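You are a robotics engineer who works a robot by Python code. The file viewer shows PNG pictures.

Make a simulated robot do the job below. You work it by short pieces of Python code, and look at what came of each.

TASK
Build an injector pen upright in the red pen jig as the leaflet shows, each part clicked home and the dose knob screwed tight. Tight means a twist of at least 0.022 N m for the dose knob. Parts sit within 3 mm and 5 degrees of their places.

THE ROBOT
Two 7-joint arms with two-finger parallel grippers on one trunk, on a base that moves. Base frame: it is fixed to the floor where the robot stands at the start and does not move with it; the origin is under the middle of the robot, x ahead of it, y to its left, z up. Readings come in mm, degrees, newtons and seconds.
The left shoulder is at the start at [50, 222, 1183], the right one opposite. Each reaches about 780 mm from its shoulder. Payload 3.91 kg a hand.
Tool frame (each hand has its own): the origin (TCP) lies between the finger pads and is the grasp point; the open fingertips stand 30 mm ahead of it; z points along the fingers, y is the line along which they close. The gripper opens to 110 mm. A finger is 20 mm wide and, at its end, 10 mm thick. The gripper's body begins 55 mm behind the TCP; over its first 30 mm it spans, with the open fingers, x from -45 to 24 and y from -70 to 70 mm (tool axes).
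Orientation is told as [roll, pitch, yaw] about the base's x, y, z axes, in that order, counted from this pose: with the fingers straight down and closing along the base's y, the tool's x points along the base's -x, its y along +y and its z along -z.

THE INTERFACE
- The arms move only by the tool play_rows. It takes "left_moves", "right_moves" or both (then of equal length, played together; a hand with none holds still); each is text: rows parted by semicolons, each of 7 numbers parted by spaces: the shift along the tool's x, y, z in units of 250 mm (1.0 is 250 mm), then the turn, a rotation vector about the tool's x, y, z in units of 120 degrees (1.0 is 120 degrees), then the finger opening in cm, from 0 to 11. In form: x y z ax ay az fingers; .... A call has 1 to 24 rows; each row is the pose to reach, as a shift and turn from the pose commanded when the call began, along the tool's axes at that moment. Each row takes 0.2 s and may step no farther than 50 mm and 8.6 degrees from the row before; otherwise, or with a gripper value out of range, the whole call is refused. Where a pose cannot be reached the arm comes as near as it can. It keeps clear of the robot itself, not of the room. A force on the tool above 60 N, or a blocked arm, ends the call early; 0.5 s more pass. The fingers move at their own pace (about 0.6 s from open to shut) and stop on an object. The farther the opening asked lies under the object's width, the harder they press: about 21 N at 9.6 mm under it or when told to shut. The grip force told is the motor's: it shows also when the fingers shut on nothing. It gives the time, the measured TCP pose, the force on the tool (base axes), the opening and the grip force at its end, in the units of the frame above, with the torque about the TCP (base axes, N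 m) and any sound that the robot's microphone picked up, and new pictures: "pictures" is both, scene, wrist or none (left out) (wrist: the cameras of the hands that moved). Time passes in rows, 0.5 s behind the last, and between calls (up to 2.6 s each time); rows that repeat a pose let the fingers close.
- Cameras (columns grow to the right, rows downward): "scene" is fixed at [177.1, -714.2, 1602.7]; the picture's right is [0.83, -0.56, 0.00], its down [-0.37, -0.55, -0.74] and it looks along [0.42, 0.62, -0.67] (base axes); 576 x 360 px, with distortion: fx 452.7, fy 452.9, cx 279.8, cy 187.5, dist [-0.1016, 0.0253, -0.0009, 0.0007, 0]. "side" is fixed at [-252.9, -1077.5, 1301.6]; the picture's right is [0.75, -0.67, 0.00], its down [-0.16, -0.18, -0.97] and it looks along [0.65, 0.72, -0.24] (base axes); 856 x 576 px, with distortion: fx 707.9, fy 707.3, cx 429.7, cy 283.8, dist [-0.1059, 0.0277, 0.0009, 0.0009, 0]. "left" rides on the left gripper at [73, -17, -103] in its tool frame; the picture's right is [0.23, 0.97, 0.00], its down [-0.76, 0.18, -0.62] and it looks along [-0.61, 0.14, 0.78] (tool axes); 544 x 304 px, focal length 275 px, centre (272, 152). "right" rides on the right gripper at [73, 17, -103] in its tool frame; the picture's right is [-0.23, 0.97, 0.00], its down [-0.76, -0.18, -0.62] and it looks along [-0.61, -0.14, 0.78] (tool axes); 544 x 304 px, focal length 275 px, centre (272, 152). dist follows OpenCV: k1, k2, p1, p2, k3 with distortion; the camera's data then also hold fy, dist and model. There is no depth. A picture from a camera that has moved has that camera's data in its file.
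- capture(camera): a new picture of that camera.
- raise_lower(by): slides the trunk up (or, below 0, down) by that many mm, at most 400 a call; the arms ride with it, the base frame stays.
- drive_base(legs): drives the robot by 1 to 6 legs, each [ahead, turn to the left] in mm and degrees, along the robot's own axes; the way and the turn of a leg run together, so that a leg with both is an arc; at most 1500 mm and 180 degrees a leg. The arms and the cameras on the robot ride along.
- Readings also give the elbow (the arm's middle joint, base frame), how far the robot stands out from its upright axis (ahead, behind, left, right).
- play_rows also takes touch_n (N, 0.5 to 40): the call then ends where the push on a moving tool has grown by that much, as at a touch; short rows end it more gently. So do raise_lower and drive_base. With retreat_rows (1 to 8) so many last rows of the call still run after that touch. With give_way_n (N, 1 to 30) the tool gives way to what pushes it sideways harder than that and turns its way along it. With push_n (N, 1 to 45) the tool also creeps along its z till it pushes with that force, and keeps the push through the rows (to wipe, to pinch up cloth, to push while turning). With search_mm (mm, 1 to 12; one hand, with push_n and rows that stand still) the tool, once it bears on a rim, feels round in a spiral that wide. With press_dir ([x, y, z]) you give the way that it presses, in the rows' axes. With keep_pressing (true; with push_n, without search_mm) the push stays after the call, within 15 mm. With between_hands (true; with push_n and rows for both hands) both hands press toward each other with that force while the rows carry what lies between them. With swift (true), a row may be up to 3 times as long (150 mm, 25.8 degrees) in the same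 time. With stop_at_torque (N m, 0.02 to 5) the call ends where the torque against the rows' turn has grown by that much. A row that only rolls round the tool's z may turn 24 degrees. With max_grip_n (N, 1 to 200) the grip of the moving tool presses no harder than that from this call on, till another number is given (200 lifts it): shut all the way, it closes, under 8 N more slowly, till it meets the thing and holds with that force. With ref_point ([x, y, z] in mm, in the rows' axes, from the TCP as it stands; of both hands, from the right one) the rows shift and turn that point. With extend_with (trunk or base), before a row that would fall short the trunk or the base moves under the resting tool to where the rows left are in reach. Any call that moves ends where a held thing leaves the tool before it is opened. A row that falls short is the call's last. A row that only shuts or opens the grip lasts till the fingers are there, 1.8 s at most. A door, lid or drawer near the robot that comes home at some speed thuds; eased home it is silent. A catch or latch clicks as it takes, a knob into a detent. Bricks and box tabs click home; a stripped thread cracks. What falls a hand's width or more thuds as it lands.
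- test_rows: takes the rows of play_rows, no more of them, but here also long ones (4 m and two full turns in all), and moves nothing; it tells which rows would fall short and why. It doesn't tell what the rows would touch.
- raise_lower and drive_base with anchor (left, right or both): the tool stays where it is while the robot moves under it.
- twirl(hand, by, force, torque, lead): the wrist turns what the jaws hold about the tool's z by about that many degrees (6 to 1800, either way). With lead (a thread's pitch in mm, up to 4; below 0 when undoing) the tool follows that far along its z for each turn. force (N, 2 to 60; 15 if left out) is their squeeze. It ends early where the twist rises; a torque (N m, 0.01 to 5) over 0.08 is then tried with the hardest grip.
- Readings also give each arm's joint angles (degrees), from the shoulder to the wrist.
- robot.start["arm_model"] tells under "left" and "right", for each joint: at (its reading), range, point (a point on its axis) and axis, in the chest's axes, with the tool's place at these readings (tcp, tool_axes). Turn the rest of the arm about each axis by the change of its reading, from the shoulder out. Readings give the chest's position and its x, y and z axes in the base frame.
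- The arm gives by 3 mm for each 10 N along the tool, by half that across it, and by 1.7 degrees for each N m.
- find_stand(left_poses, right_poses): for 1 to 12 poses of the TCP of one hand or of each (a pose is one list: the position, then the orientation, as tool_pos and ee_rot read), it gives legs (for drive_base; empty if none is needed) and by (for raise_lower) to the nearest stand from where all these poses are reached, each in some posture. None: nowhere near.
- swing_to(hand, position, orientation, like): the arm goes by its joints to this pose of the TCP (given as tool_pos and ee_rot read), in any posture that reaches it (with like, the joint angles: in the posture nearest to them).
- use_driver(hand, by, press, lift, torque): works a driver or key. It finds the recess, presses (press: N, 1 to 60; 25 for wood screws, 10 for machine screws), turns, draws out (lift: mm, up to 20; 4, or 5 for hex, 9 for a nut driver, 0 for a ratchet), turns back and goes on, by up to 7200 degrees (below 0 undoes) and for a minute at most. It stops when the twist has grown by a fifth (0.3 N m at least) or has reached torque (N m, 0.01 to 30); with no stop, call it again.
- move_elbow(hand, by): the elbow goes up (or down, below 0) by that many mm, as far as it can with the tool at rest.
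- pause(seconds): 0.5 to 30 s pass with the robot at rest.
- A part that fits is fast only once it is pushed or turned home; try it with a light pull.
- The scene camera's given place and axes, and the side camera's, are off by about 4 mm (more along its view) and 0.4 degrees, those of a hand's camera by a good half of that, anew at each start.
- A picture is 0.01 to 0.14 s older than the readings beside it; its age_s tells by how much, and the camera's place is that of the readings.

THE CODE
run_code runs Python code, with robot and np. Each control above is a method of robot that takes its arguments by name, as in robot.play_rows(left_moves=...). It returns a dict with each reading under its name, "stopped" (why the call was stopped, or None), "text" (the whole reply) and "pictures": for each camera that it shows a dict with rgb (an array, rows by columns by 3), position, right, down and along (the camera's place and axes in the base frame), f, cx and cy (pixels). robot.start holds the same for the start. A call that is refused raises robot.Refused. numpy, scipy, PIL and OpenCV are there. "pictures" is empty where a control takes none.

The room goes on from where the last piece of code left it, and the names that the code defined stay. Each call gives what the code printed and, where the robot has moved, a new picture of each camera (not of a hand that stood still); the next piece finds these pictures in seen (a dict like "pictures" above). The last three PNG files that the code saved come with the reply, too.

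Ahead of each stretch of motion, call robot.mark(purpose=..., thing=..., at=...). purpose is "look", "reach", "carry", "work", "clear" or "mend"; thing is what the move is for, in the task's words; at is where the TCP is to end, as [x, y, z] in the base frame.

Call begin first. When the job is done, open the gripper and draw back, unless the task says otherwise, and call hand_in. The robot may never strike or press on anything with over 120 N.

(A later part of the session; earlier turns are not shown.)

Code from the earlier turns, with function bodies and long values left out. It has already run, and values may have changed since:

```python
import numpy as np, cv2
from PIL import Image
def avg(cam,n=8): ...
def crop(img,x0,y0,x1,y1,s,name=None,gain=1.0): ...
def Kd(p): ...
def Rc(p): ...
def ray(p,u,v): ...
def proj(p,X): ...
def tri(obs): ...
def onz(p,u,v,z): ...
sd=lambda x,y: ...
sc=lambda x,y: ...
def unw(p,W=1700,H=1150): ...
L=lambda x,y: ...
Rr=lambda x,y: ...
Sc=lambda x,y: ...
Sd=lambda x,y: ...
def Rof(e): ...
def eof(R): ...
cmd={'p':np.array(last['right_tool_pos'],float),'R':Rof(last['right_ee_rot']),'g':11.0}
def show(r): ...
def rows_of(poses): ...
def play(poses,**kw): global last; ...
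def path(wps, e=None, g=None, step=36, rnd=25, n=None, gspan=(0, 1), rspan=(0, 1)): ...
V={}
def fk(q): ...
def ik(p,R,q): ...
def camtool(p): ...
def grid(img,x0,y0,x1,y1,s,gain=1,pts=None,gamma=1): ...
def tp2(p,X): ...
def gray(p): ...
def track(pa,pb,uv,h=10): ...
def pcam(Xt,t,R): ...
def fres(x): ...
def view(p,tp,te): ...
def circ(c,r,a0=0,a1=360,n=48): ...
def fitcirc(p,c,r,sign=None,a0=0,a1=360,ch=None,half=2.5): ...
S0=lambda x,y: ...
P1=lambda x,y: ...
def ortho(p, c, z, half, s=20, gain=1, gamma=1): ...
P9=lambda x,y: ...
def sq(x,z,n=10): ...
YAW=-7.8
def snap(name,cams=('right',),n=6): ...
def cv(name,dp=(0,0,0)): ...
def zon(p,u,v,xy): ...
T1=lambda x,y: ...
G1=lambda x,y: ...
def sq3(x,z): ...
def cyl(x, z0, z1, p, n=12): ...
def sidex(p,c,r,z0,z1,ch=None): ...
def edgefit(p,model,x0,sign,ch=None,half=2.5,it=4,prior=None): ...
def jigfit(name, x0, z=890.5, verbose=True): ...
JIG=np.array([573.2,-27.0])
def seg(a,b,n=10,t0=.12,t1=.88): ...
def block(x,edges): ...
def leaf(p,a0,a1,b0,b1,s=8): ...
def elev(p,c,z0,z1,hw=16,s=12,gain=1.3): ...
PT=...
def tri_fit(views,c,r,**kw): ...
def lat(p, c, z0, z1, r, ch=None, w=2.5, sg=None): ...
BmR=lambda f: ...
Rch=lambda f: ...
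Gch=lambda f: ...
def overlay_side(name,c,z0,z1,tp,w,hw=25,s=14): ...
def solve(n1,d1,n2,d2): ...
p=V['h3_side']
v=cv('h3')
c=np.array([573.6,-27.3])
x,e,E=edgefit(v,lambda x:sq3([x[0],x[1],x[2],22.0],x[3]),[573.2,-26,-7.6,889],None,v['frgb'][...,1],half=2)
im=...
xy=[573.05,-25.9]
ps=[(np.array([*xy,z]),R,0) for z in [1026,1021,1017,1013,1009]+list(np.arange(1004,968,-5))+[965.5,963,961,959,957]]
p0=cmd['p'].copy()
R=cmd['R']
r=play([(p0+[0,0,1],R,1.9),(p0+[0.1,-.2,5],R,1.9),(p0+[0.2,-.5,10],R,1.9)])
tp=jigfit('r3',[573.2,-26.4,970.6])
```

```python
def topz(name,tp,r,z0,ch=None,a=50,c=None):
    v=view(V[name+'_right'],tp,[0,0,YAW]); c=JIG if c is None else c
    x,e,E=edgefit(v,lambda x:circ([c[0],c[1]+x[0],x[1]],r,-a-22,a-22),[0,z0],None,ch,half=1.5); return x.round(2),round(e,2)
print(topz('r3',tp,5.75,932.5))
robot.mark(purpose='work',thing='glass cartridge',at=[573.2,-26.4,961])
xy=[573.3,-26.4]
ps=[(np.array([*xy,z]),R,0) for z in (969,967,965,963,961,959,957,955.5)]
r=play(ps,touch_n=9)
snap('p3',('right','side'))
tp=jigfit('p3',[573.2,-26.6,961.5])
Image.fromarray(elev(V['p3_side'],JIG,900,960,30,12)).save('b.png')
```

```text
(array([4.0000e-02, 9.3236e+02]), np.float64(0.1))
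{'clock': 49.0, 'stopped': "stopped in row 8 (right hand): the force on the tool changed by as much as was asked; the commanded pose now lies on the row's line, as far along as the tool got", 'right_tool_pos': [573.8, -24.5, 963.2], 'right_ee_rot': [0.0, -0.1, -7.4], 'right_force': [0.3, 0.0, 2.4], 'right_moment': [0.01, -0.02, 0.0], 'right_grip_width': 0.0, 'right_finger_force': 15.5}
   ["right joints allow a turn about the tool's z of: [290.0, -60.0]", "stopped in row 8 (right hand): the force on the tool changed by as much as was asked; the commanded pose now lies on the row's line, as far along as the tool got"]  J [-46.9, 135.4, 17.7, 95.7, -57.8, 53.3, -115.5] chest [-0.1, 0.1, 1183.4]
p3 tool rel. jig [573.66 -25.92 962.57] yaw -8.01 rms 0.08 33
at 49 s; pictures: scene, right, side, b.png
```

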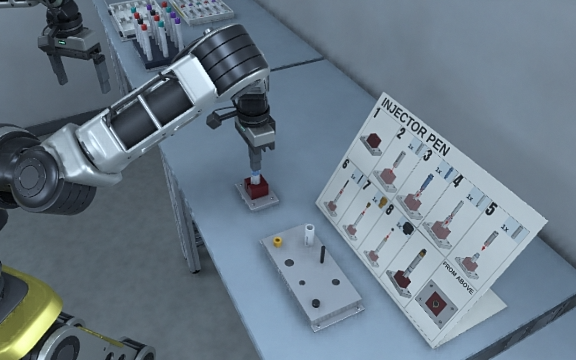

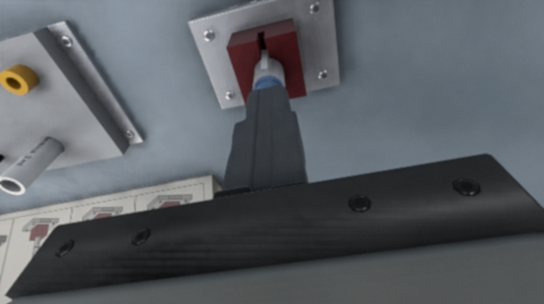

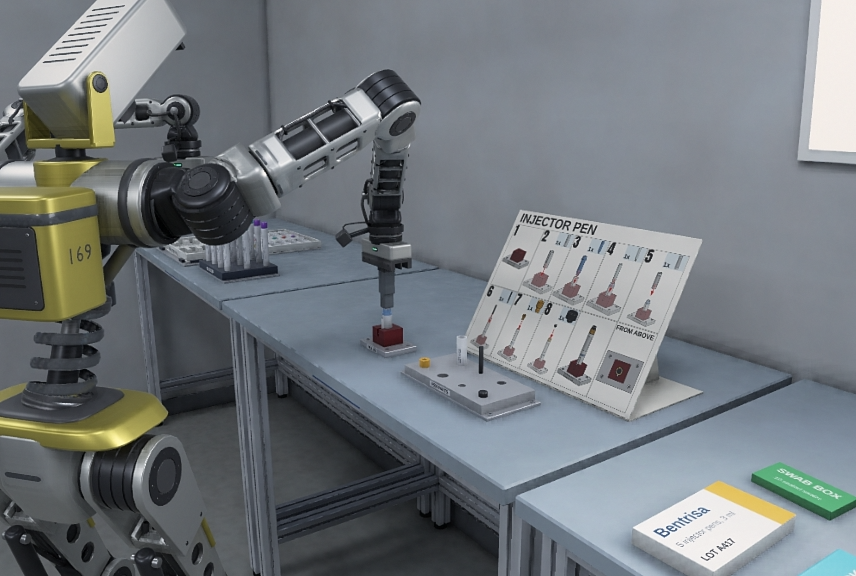

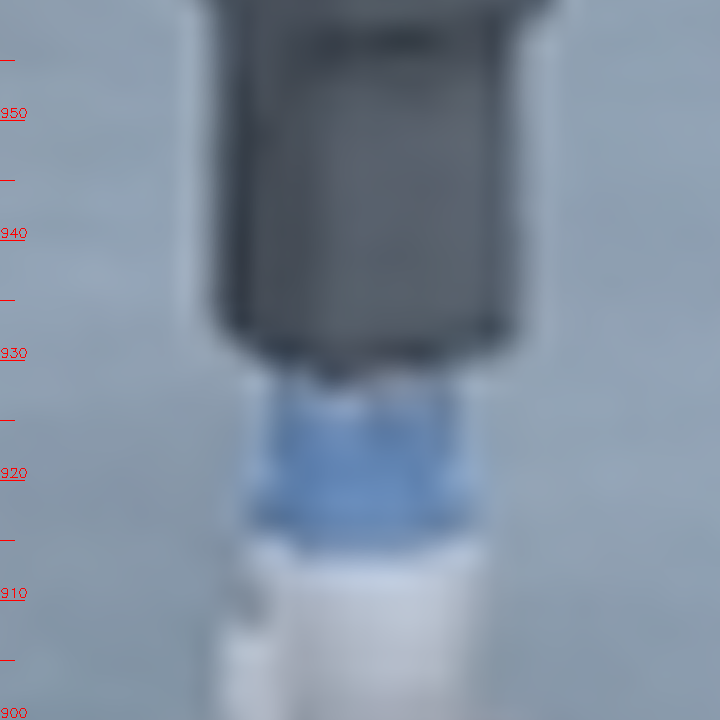

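```python
cmd.update(p=np.array([573.5,-26.2,961.3]),R=Rof([0,0,YAW]),g=0)
robot.mark(purpose='reach',thing='pen barrel',at=[573.6,-232.5,965])
r=play(path([[573.5,-26.2,988],[573.6,-232.5,985],[573.6,-232.5,965]],rnd=25,step=42,g=3.2,gspan=(.2,.7)))
snap('pre4',('right','side'))
crop(V['pre4_right']['frgb'],210,20,330,140,8,'a.png',1.2);
Image.fromarray(np.hstack([elev(V['pre4_side'],PT['barrel'],865,950,25,9),elev(V['pre4_side'],JIG,865,950,25,9)])).save('c.png')
v=cv('pre4')
for z in (919,921,923):
    c=np.array([573.6,-232.5,z]); print(z,'in',fitcirc(v,c,6.2,None,half=3)[:2])
```

```text
{'clock': 51.3, 'stopped': None, 'right_tool_pos': [573.9, -231.2, 968.4], 'right_ee_rot': [-0.1, 0.1, -7.7], 'right_force': [0.4, -0.6, 0.4], 'right_moment': [-0.02, -0.02, 0.03], 'right_grip_width': 32.1, 'right_finger_force': 0.0}
   ["right joints allow a turn about the tool's z of: [350.0, -30.0]"]  J [-2.2, 112.6, -24.9, 98.4, -68.7, 61.7, -138.1] chest [0.5, -0.4, 1182.2]
919 in (array([ 573.72560104, -233.60543105,    6.6217033 ]), np.float64(0.12456335679908036))
921 in (array([ 572.81421832, -233.22543127,    6.53427205]), np.float64(0.12432879393250418))
923 in (array([ 571.90225273, -232.84816659,    6.44528717]), np.float64(0.1243288016862747))
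at 51 s; pictures: scene, right, side, a.png, c.png
```

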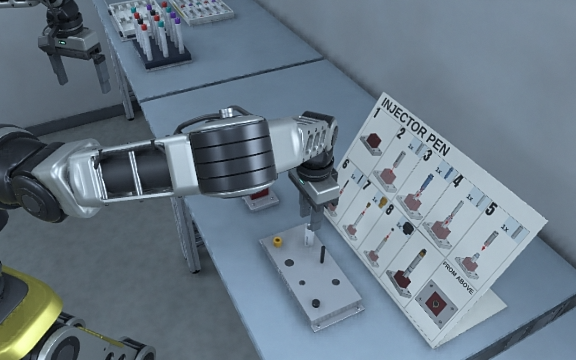

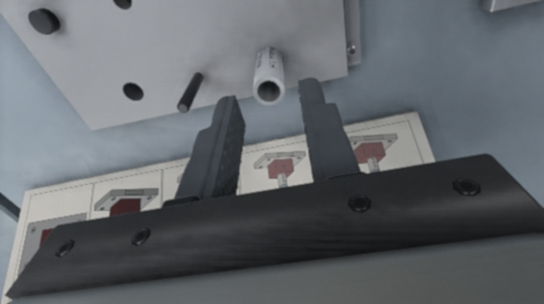

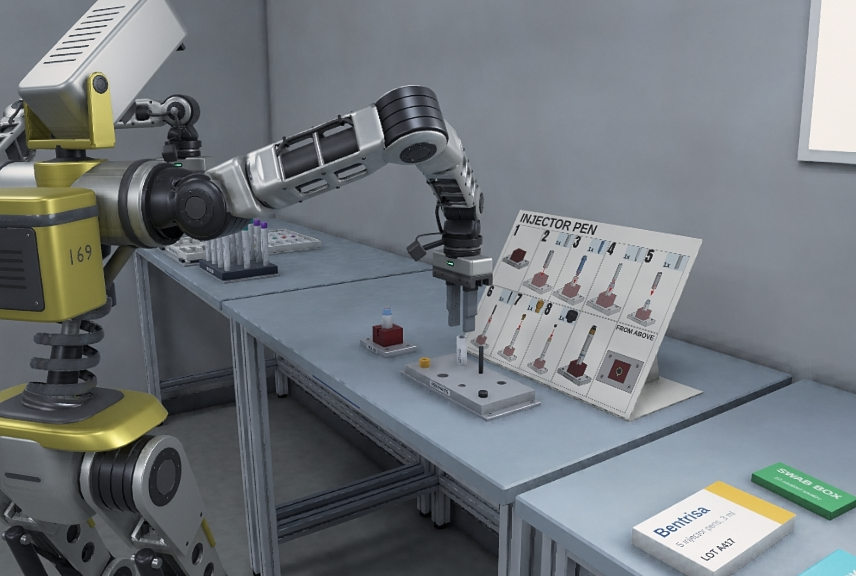

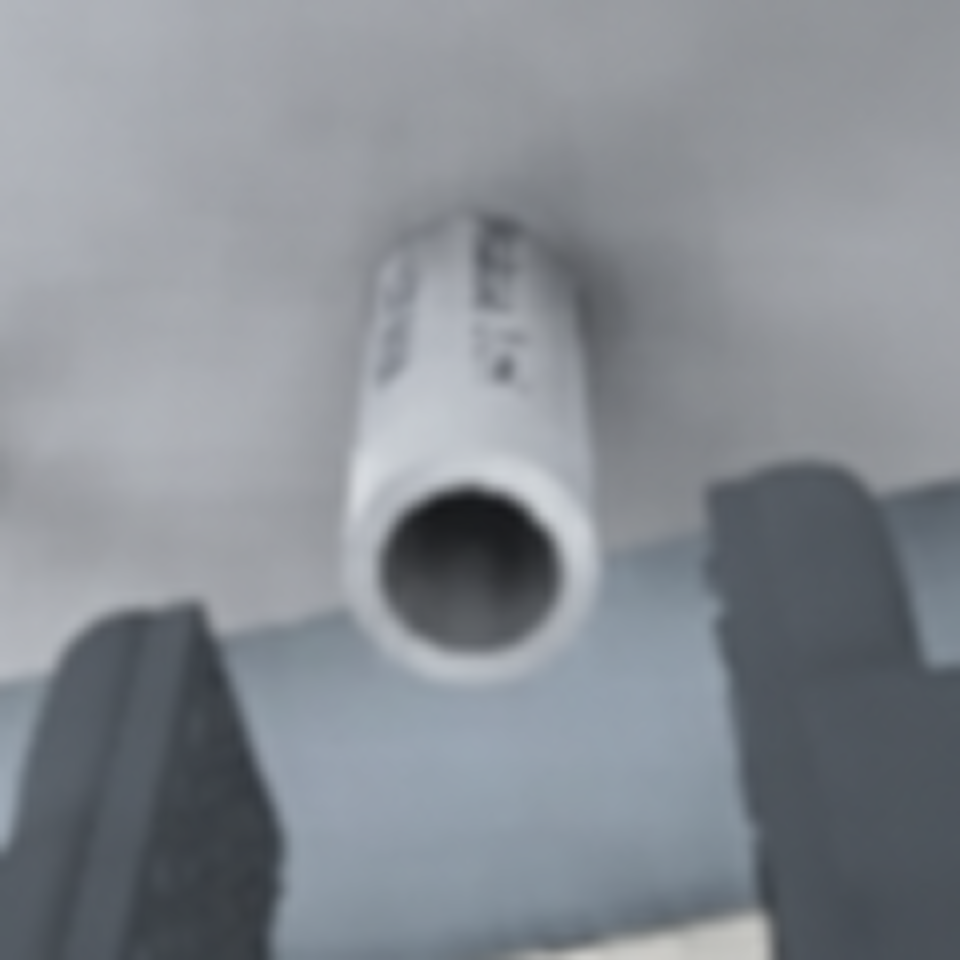

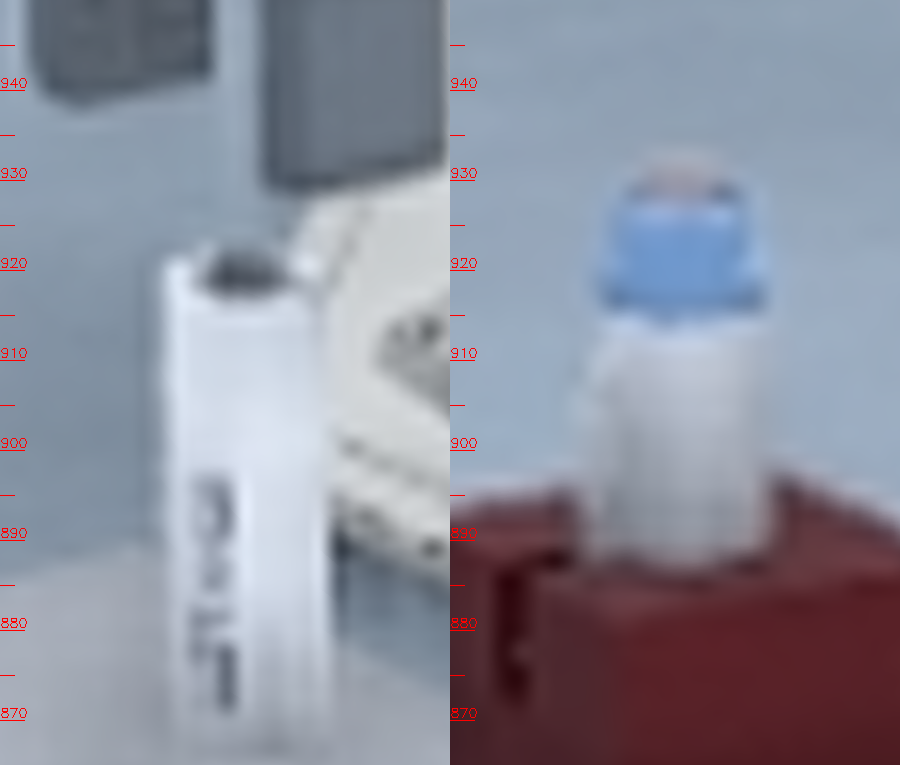

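```python
tgt=[573.6,-233.5,929]
robot.mark(purpose='reach',thing='pen barrel',at=tgt)
ps=path([tgt],g=2.8,n=4); R=ps[-1][1]
r=play(ps+[(np.array(tgt),R,0.0)])
snap('g4',('right',))
assert 15<r['right_grip_width']<19.5 and np.linalg.norm(r['right_force'])<6
robot.mark(purpose='carry',thing='pen barrel',at=[573.4,-26.6,1020])
r=play(path([[573.6,-233.5,1034],[573.4,-26.6,1034],[573.4,-26.6,1020]],rnd=40,step=42))
snap('h4',('right','side'))
crop(V['h4_right']['frgb'],220,0,320,145,9,'a.png',1.4);
Image.fromarray(elev(V['h4_side'],JIG,900,1020,30,9)).save('b.png')
```

```text
{'clock': 52.9, 'stopped': None, 'right_tool_pos': [574.9, -233.9, 931.1], 'right_ee_rot': [-0.1, 0.1, -7.7], 'right_force': [0.6, 0.1, -0.3], 'right_moment': [0.0, 0.01, 0.01], 'right_grip_width': 17.7, 'right_finger_force': 20.8}
   ["right joints allow a turn about the tool's z of: [360.0, -30.0]"]  J [-6.7, 108.3, -23.4, 97.4, -73.1, 58.9, -136.5] chest [0.5, -0.4, 1182.2]
{'clock': 55.5, 'stopped': None, 'right_tool_pos': [573.4, -26.0, 1023.0], 'right_ee_rot': [-0.1, 0.1, -7.7], 'right_force': [0.2, -0.2, 0.2], 'right_moment': [0.02, -0.01, -0.02], 'right_grip_width': 17.7, 'right_finger_force': 20.7}
   ["right joints allow a turn about the tool's z of: [300.0, -60.0]"]  J [-38.8, 134.6, 18.7, 95.7, -55.2, 62.2, -117.0] chest [0.4, -0.4, 1182.5]
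at 56 s; pictures: scene, right, side, a.png, b.png
```

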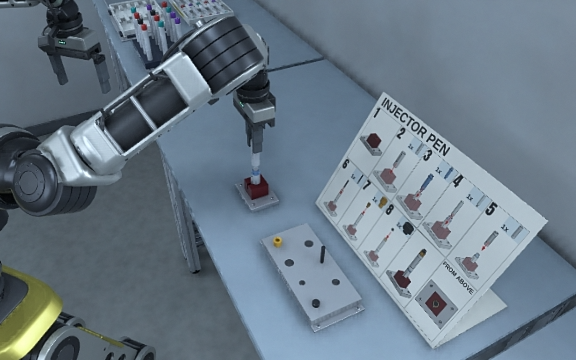

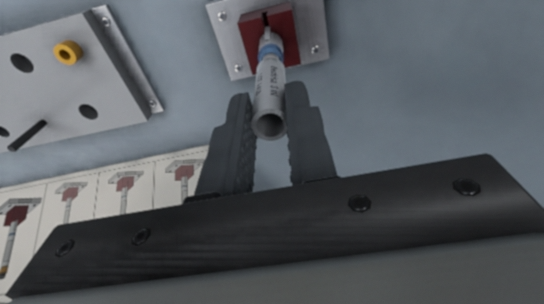

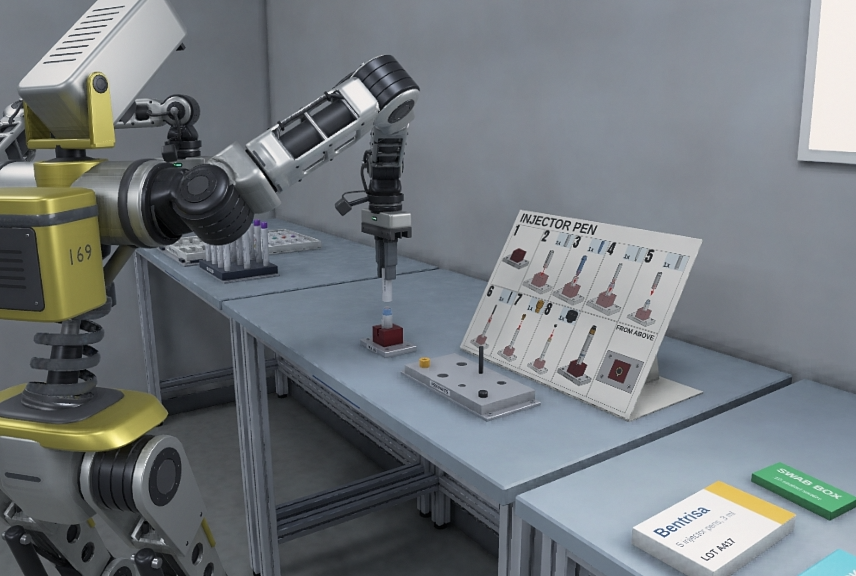

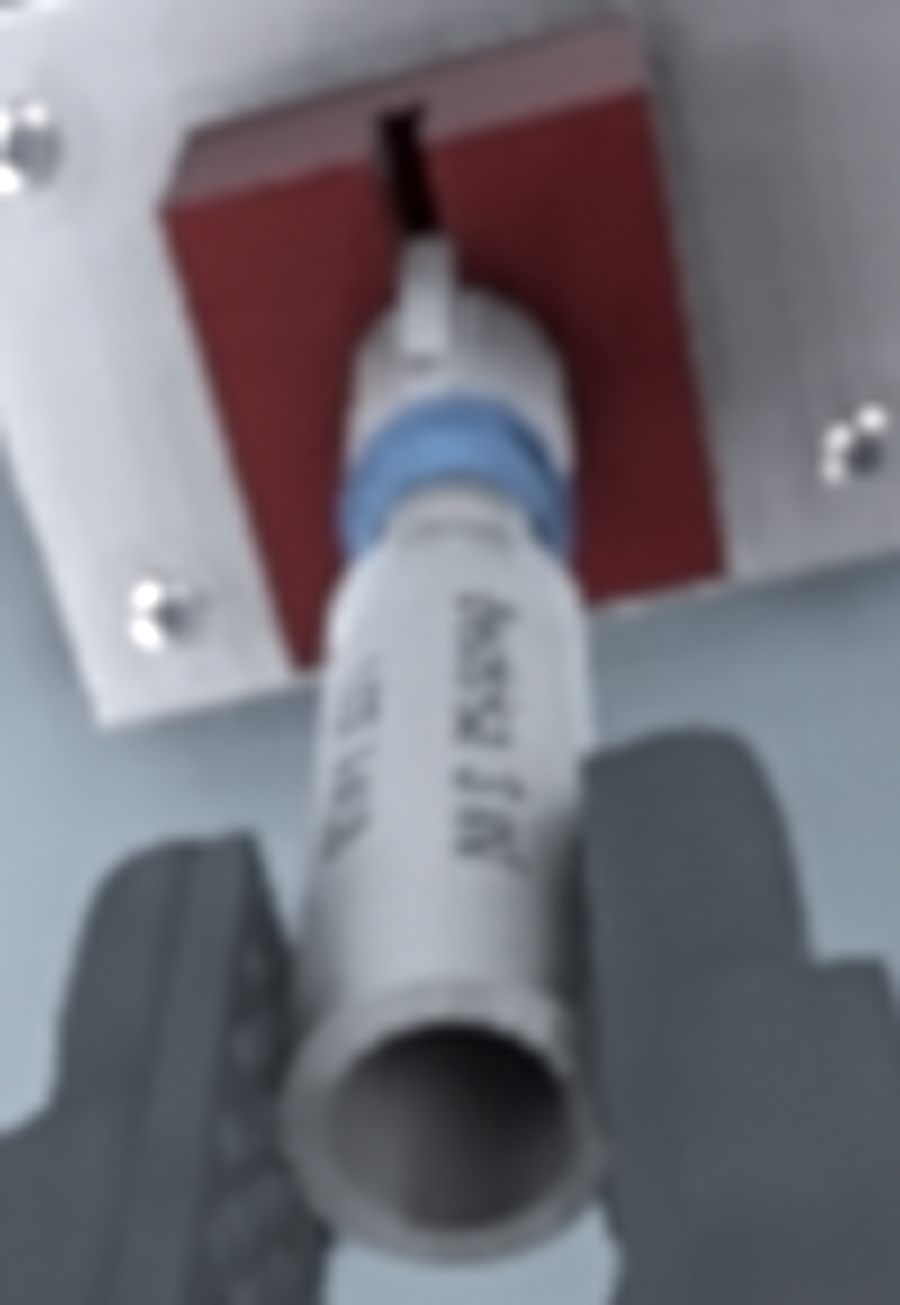

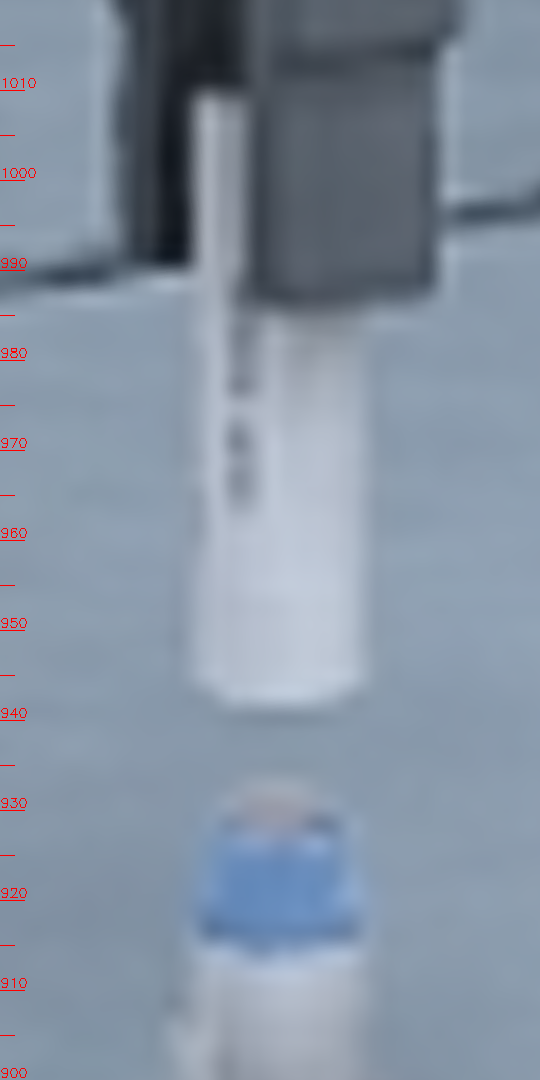

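```python
p=V['h4_side'];v=cv('h4');c=np.array([573.4,-26.6])
print('side barrel',lat(p,JIG,945,952,9.5,Gch),lat(p,JIG,953,962,9.5,Gch),'holder',lat(p,JIG,921,926,7.5,BmR),lat(p,JIG,916,918,9,BmR),lat(p,JIG,905,911,9.5,Rch))
print('hand barrel',lat(v,c,946,952,9.5,Gch,1.5),lat(v,c,955,965,9.5,Gch,1.5),'holder',lat(v,c,917,920,9.5,BmR,2),lat(v,c,900,912,9.5,Gch,2))
x,e,E=edgefit(v,lambda x:sq3([x[0],x[1],x[2],22.0],x[3]),[573.2,-27,-7.6,889],None,v['frgb'][...,1],half=2);print('jig',x.round(2),e)
print('collar',fitcirc(v,[*c,916],9.4,None,70,250,BmR(v['frgb']),half=2)[:2])
print('top',fitcirc(v,[*c,1010],6.6,None,70,250,half=2)[:2],fitcirc(v,[*c,1010],9.5,None,-80,40,half=2)[:2])
print('bottom',fitcirc(v,[*c,944],9.5,None,80,130,half=2)[:2])
```

```text
side barrel (np.float64(0.78), np.float64(18.85), array([ 0.79, -0.62])) (np.float64(1.5), np.float64(17.6), array([ 0.79, -0.62])) holder (np.float64(0.63), np.float64(15.95), array([ 0.79, -0.62])) (np.float64(0.5), np.float64(16.8), array([ 0.79, -0.62])) (np.float64(0.9), np.float64(18.7), array([ 0.79, -0.62]))
hand barrel (np.float64(0.0), np.float64(19.3), array([-0.37, -0.93])) (np.float64(-0.05), np.float64(19.2), array([-0.37, -0.93])) holder (np.float64(0.08), np.float64(19.45), array([-0.37, -0.93])) (np.float64(-0.1), np.float64(19.9), array([-0.37, -0.93]))
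jig [573.75 -26.93  -8.01 887.42] 0.0858088053405757
collar (array([574.39544497, -26.989941  ,   9.89418039]), np.float64(0.20020330488156815))
top (array([573.85382324, -26.92018739,   6.55853084]), np.float64(0.13696222355787255)) (array([573.74990084, -26.72688293,   9.54295508]), np.float64(0.3744207938741853))
bottom (array([574.06143909, -31.77645617,  14.70786375]), np.float64(0.3473263261079332))
at 56 s; pictures: none, as the robot has not moved
```

```python
robot.mark(purpose='work',thing='pen barrel',at=[573.3,-26.55,997.5])
xy=[573.3,-26.55];R=cmd['R']
ps=[(np.array([*xy,z]),R,0) for z in [1015,1010,1007,1004,1001,998,995.5,993,991,989]]
r=play(ps,touch_n=11)
snap('i4',('right','side'))
tp=jigfit('i4',[573.2,-26.6,r['right_tool_pos'][2]-1.0])
crop(V['i4_right']['frgb'],220,0,320,145,7,'a.png',1.4);
Image.fromarray(elev(V['i4_side'],JIG,890,1000,30,9)).save('b.png')
```

```text
{'clock': 57.8, 'stopped': "stopped in row 9 (right hand): the force on the tool changed by as much as was asked; the commanded pose now lies on the row's line, as far along as the tool got", 'right_tool_pos': [573.6, -26.1, 1004.3], 'right_ee_rot': [0.0, 0.0, -7.7], 'right_force': [-0.9, 0.1, 0.9], 'right_moment': [0.02, 0.06, -0.04], 'right_grip_width': 17.7, 'right_finger_force': 21.2}
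   ["right joints allow a turn about the tool's z of: [300.0, -60.0]", "stopped in row 9 (right hand): the force on the tool changed by as much as was asked; the commanded pose now lies on the row's line, as far along as the tool got"]  J [-41.3, 134.5, 18.4, 96.0, -56.4, 59.4, -116.4] chest [0.3, -0.4, 1182.3]
i4 tool rel. jig [ 573.76  -26.29 1003.23] yaw -7.88 rms 0.06 40
at 58 s; pictures: scene, right, side, a.png, b.png
```

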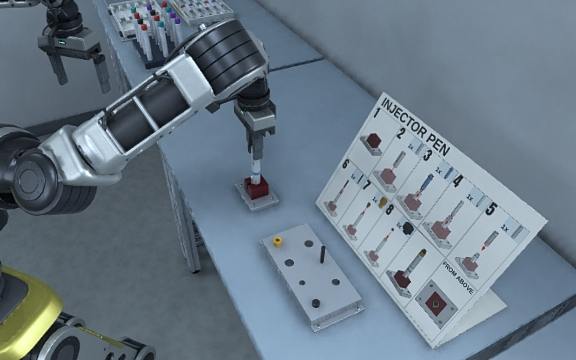

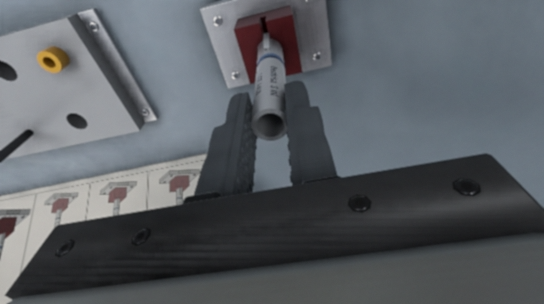

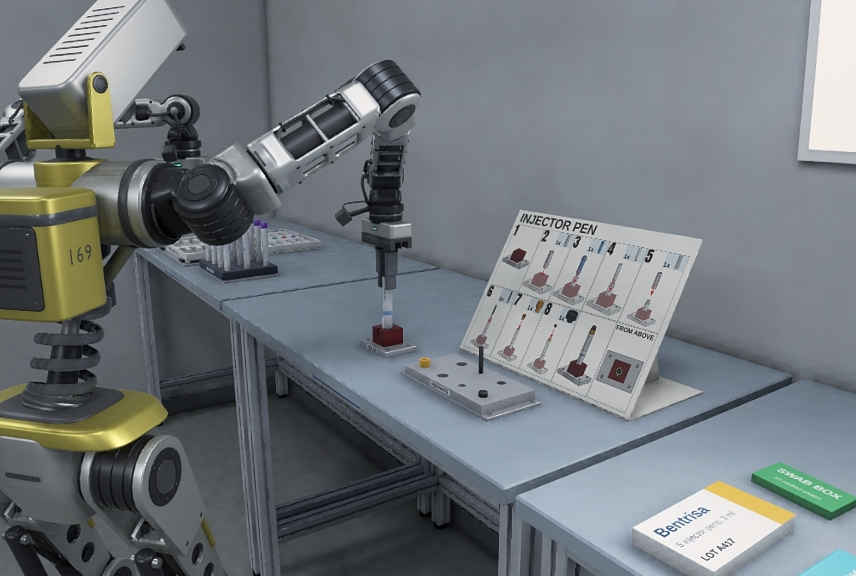

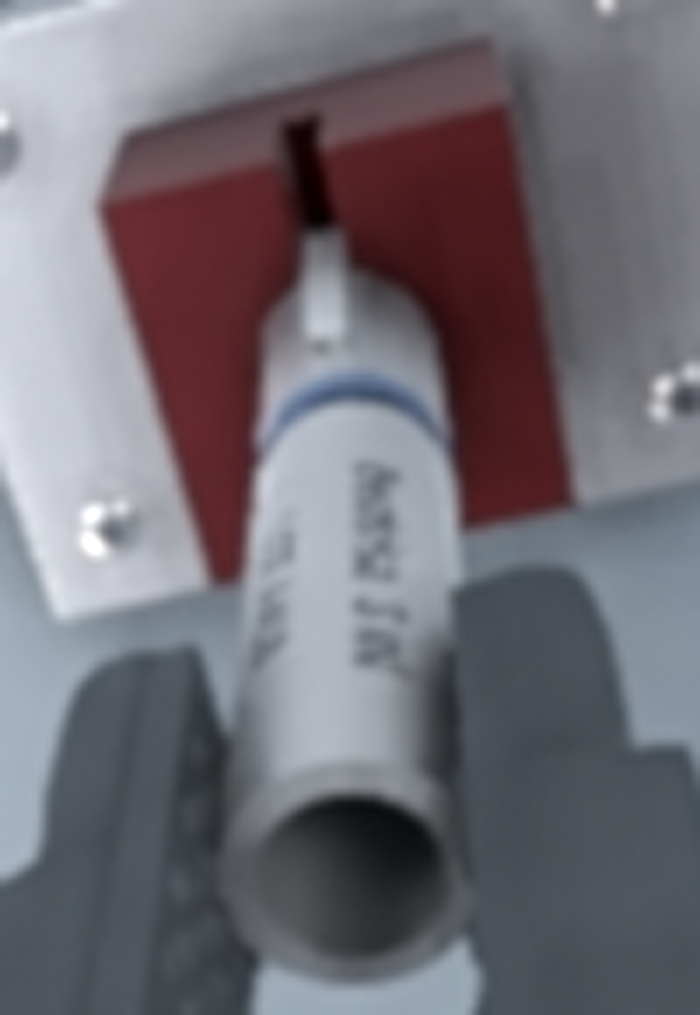

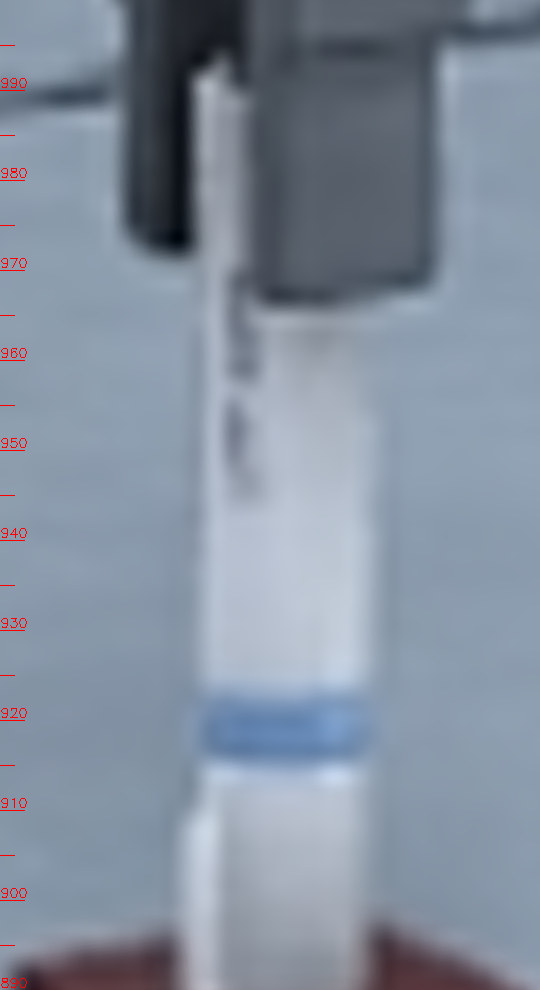

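```python
robot.mark(purpose='work',thing='pen barrel',at=[573.5,-26.4,1000])
r=play([(cmd['p'],cmd['R'],0)]*7,push_n=20)
snap('p4',('right','side'))
tp=jigfit('p4',[573.5,-26.4,r['right_tool_pos'][2]-1.0])
crop(V['p4_right']['frgb'],220,0,320,145,7,'a.png',1.4);
Image.fromarray(np.hstack([elev(V[k+'_side'],JIG,890,1000,30,9) for k in('i4','p4')])).save('b.png')
```

```text
{'clock': 59.3, 'stopped': None, 'right_tool_pos': [573.4, -26.2, 997.1], 'right_ee_rot': [0.2, -0.5, -7.5], 'right_force': [-0.6, -1.6, 18.2], 'right_moment': [-0.12, 0.06, 0.0], 'right_grip_width': 17.8, 'right_finger_force': 21.2}
   ["right joints allow a turn about the tool's z of: [290.0, -60.0]", 'heard: snap']  J [-42.2, 134.6, 18.4, 96.1, -57.1, 58.2, -116.0] chest [-1.3, -1.0, 1183.5]
p4 tool rel. jig [574.08 -25.76 997.37] yaw -8.02 rms 0.07 39
at 59 s; pictures: scene, right, side, a.png, b.png
```

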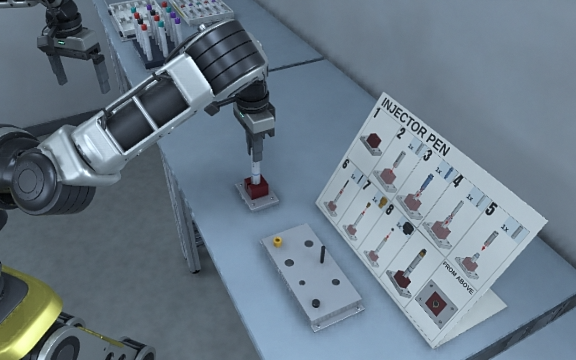

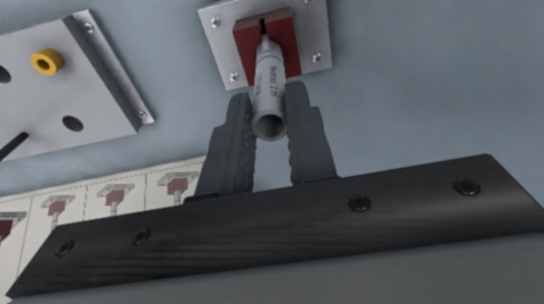

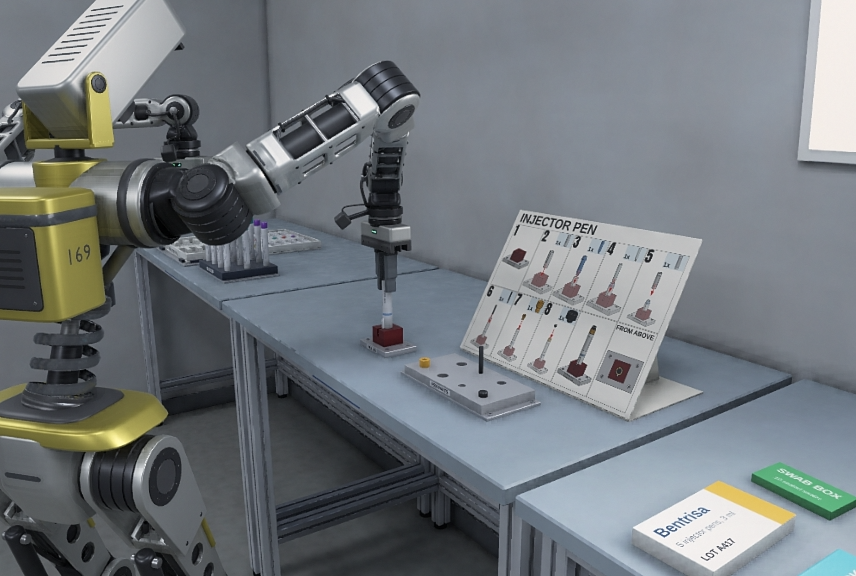

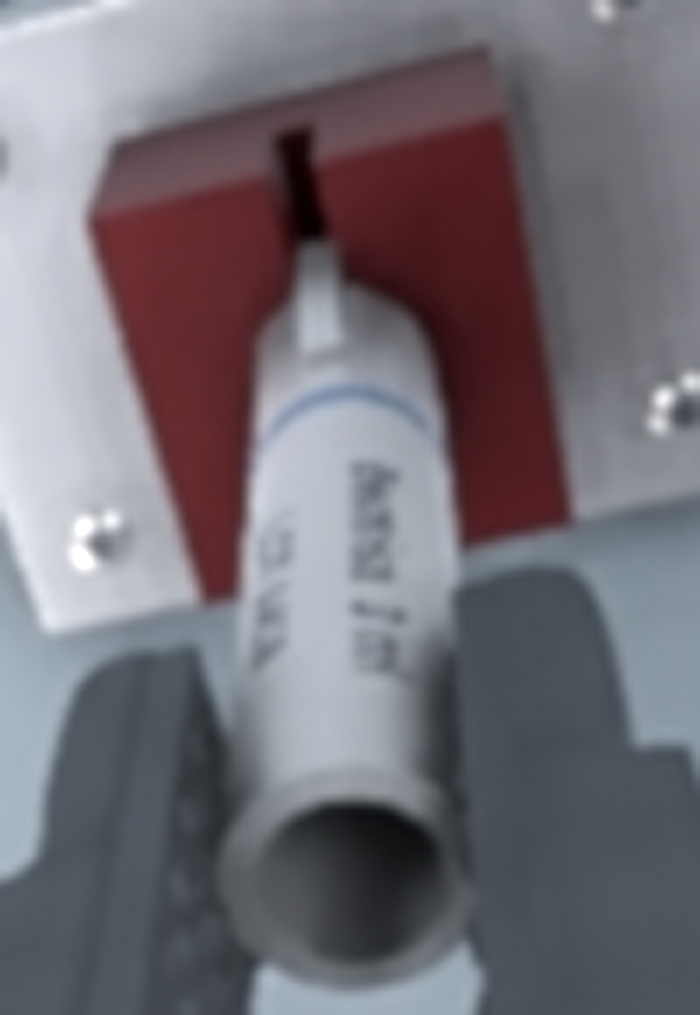

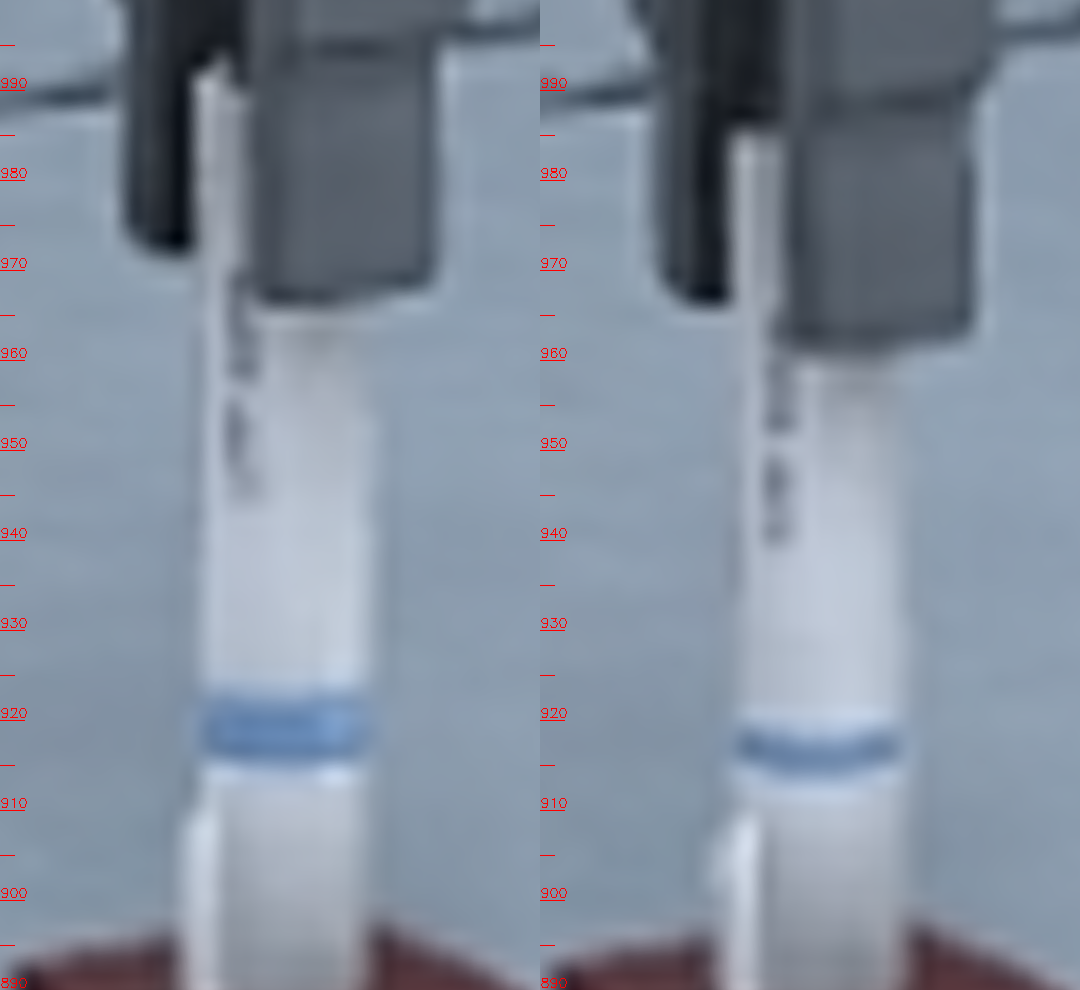

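```python
cmd.update(p=np.array([573.5,-26.4,989.0]),R=Rof([0,0,YAW]),g=0)
robot.mark(purpose='clear',thing='pen barrel',at=[573.5,-26.4,1030])
R=cmd['R']
r=play([(np.array([573.5,-26.4,994.5]),R,0),(np.array([573.5,-26.4,997.3]),R,3.0)])
robot.mark(purpose='reach',thing='black plunger rod',at=[566.3,-288,962])
r=play(path([[573.5,-26.4,1052],[566.3,-288,1000],[566.3,-288,962]],rnd=22,step=42,g=2.0,gspan=(.45,.8)))
snap('pre5',('right','side'))
crop(V['pre5_right']['frgb'],220,30,320,130,8,'a.png',1.2);
Image.fromarray(np.hstack([elev(V['pre5_side'],PT['rod'],865,1000,25,8),elev(V['pre5_side'],JIG,865,1000,25,8)])).save('c.png')
```

```text
{'clock': 60.2, 'stopped': None, 'right_tool_pos': [575.3, -26.1, 997.0], 'right_ee_rot': [-0.1, 0.3, -7.5], 'right_force': [-0.2, 0.4, 0.5], 'right_moment': [-0.02, 0.03, 0.0], 'right_grip_width': 29.6, 'right_finger_force': 0.1}
   ["right joints allow a turn about the tool's z of: [300.0, -60.0]"]  J [-42.3, 134.6, 18.5, 95.8, -56.5, 58.8, -116.4] chest [0.5, 0.5, 1183.1]
{'clock': 63.1, 'stopped': None, 'right_tool_pos': [567.0, -289.2, 962.0], 'right_ee_rot': [0.1, -0.1, -7.7], 'right_force': [0.4, 0.5, -0.3], 'right_moment': [-0.01, 0.0, 0.01], 'right_grip_width': 19.7, 'right_finger_force': 0.0}
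   ["right joints allow a turn about the tool's z of: [360.0, -20.0]"]  J [13.0, 112.7, -43.2, 96.5, -68.4, 60.6, -146.6] chest [-0.7, -1.0, 1184.1]
at 63 s; pictures: scene, right, side, a.png, c.png
```

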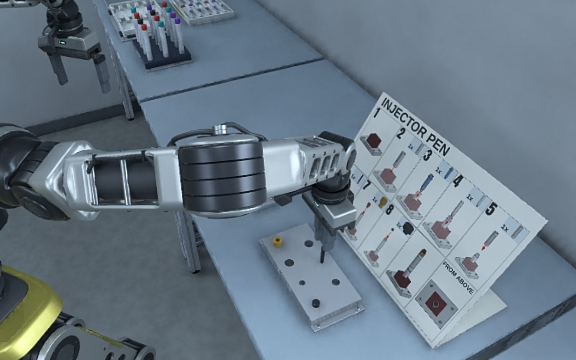

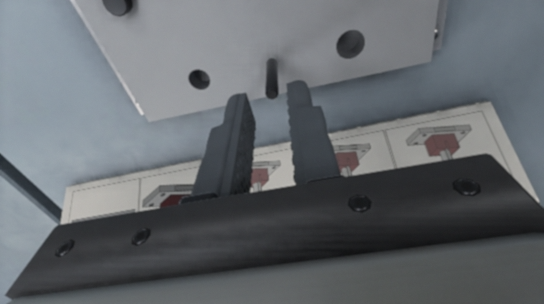

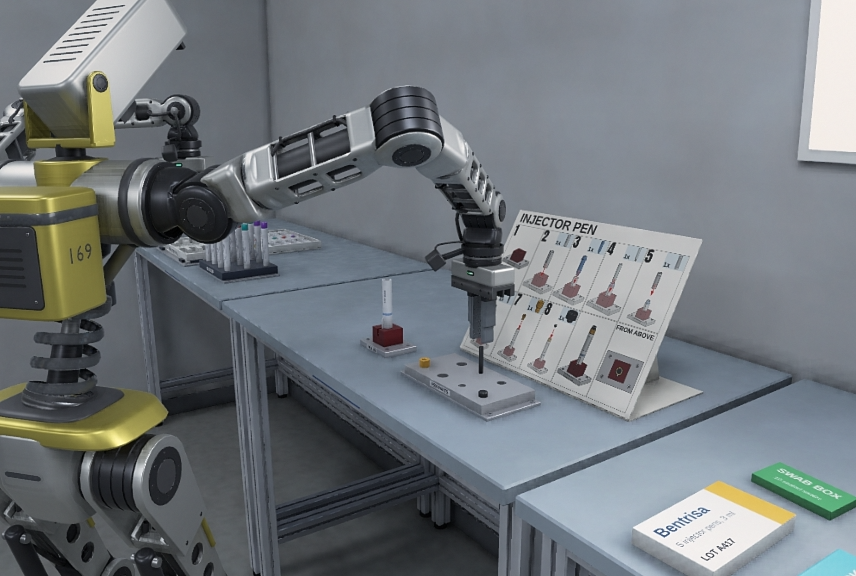

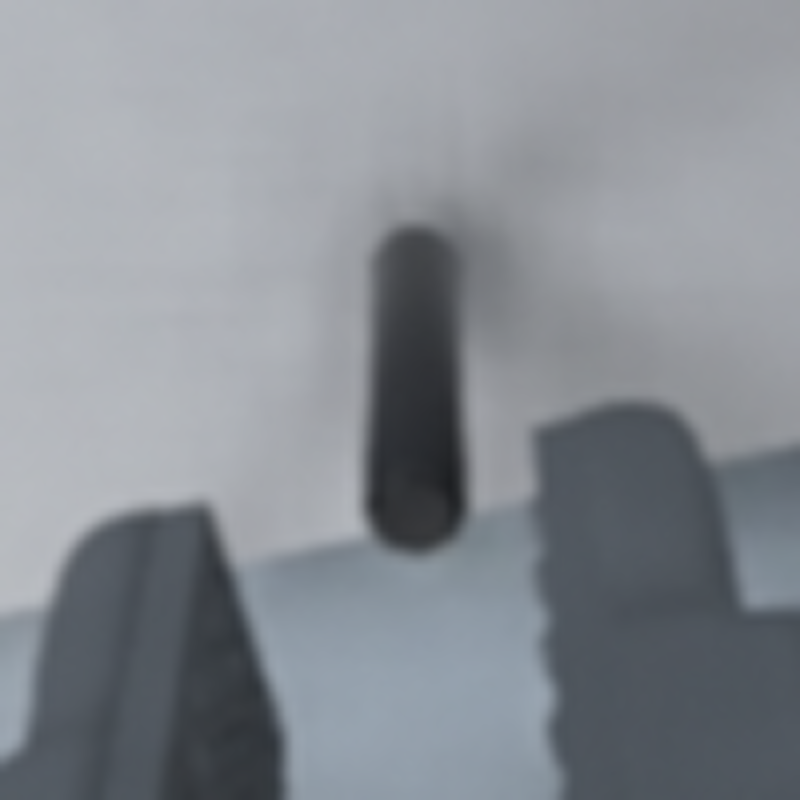

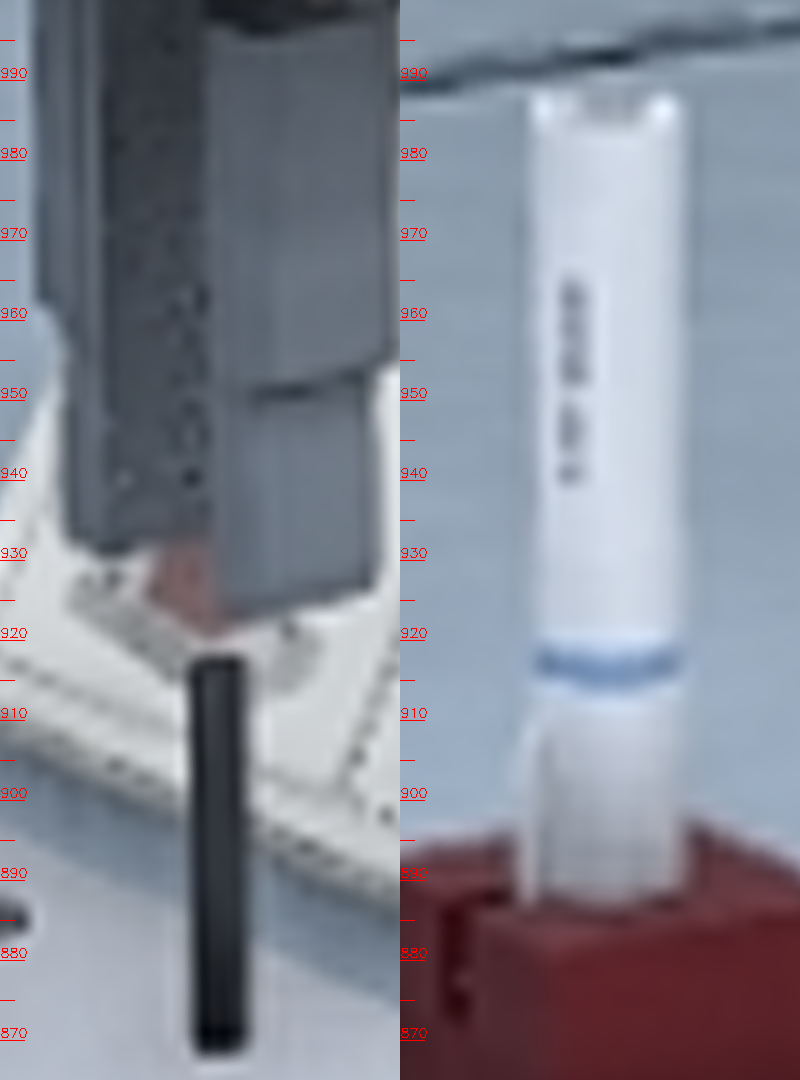

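```python
v=cv('pre5')
for z in (918,920,922):
    c=onz(v,220+416/8-.5,30+508/8-.5,z); print(z,'top',fitcirc(v,c,3.4,None,-110,70,None,1.5)[:2])
for z in (871,873):
    c=onz(v,220+416/8-.5,30+266/8-.5,z); print(z,'foot',fitcirc(v,c,3.6,None,80,240,None,1.5)[:2])
```

```text
918 top (array([ 567.23714012, -287.44905122,    3.59304091]), np.float64(0.06034955511059086))
920 top (array([ 566.30894119, -287.08808145,    3.5425693 ]), np.float64(0.06481647217992169))
922 top (array([ 565.37182069, -286.72414064,    3.48958498]), np.float64(0.05995166593644843))
871 foot (array([ 567.41294193, -287.49177835,    3.88297637]), np.float64(0.08151590819498014))
873 foot (array([ 566.7017639 , -287.21554953,    3.84210855]), np.float64(0.08151590715735937))
at 63 s; pictures: none, as the robot has not moved
```

```python
tgt=[566.4,-287.1,944]
robot.mark(purpose='reach',thing='black plunger rod',at=tgt)
ps=path([tgt],g=1.6,n=3); R=ps[-1][1]
r=play(ps+[(np.array(tgt),R,0.0)])
snap('g5',('right',))
assert 4<r['right_grip_width']<8 and np.linalg.norm(r['right_force'])<6
robot.mark(purpose='carry',thing='black plunger rod',at=[573.5,-26.0,1088])
r=play(path([[566.4,-287.1,1055],[573.5,-26.0,1110],[573.5,-26.0,1088]],rnd=35,step=42))
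snap('h5',('right','side'))
crop(V['h5_right']['frgb'],220,0,320,135,9,'a.png',1.4);
Image.fromarray(elev(V['h5_side'],JIG,960,1080,30,9)).save('b.png')
```

```text
{'clock': 64.5, 'stopped': None, 'right_tool_pos': [565.9, -288.2, 943.6], 'right_ee_rot': [0.0, -0.1, -7.7], 'right_force': [-0.6, 0.5, -0.5], 'right_moment': [0.0, 0.01, -0.02], 'right_grip_width': 6.5, 'right_finger_force': 21.0}
   ["right joints allow a turn about the tool's z of: [360.0, -20.0]"]  J [11.7, 110.5, -43.4, 96.0, -70.3, 58.9, -145.7] chest [-0.8, -1.0, 1184.1]
{'clock': 67.7, 'stopped': None, 'right_tool_pos': [572.5, -26.4, 1087.7], 'right_ee_rot': [0.0, -0.1, -7.7], 'right_force': [0.9, -0.3, 0.0], 'right_moment': [0.05, -0.03, 0.04], 'right_grip_width': 6.5, 'right_finger_force': 21.2}
   ["right joints allow a turn about the tool's z of: [300.0, -60.0]"]  J [-32.4, 133.9, 22.5, 93.5, -53.6, 72.7, -117.4] chest [0.2, 0.1, 1183.5]
at 68 s; pictures: scene, right, side, a.png, b.png
```

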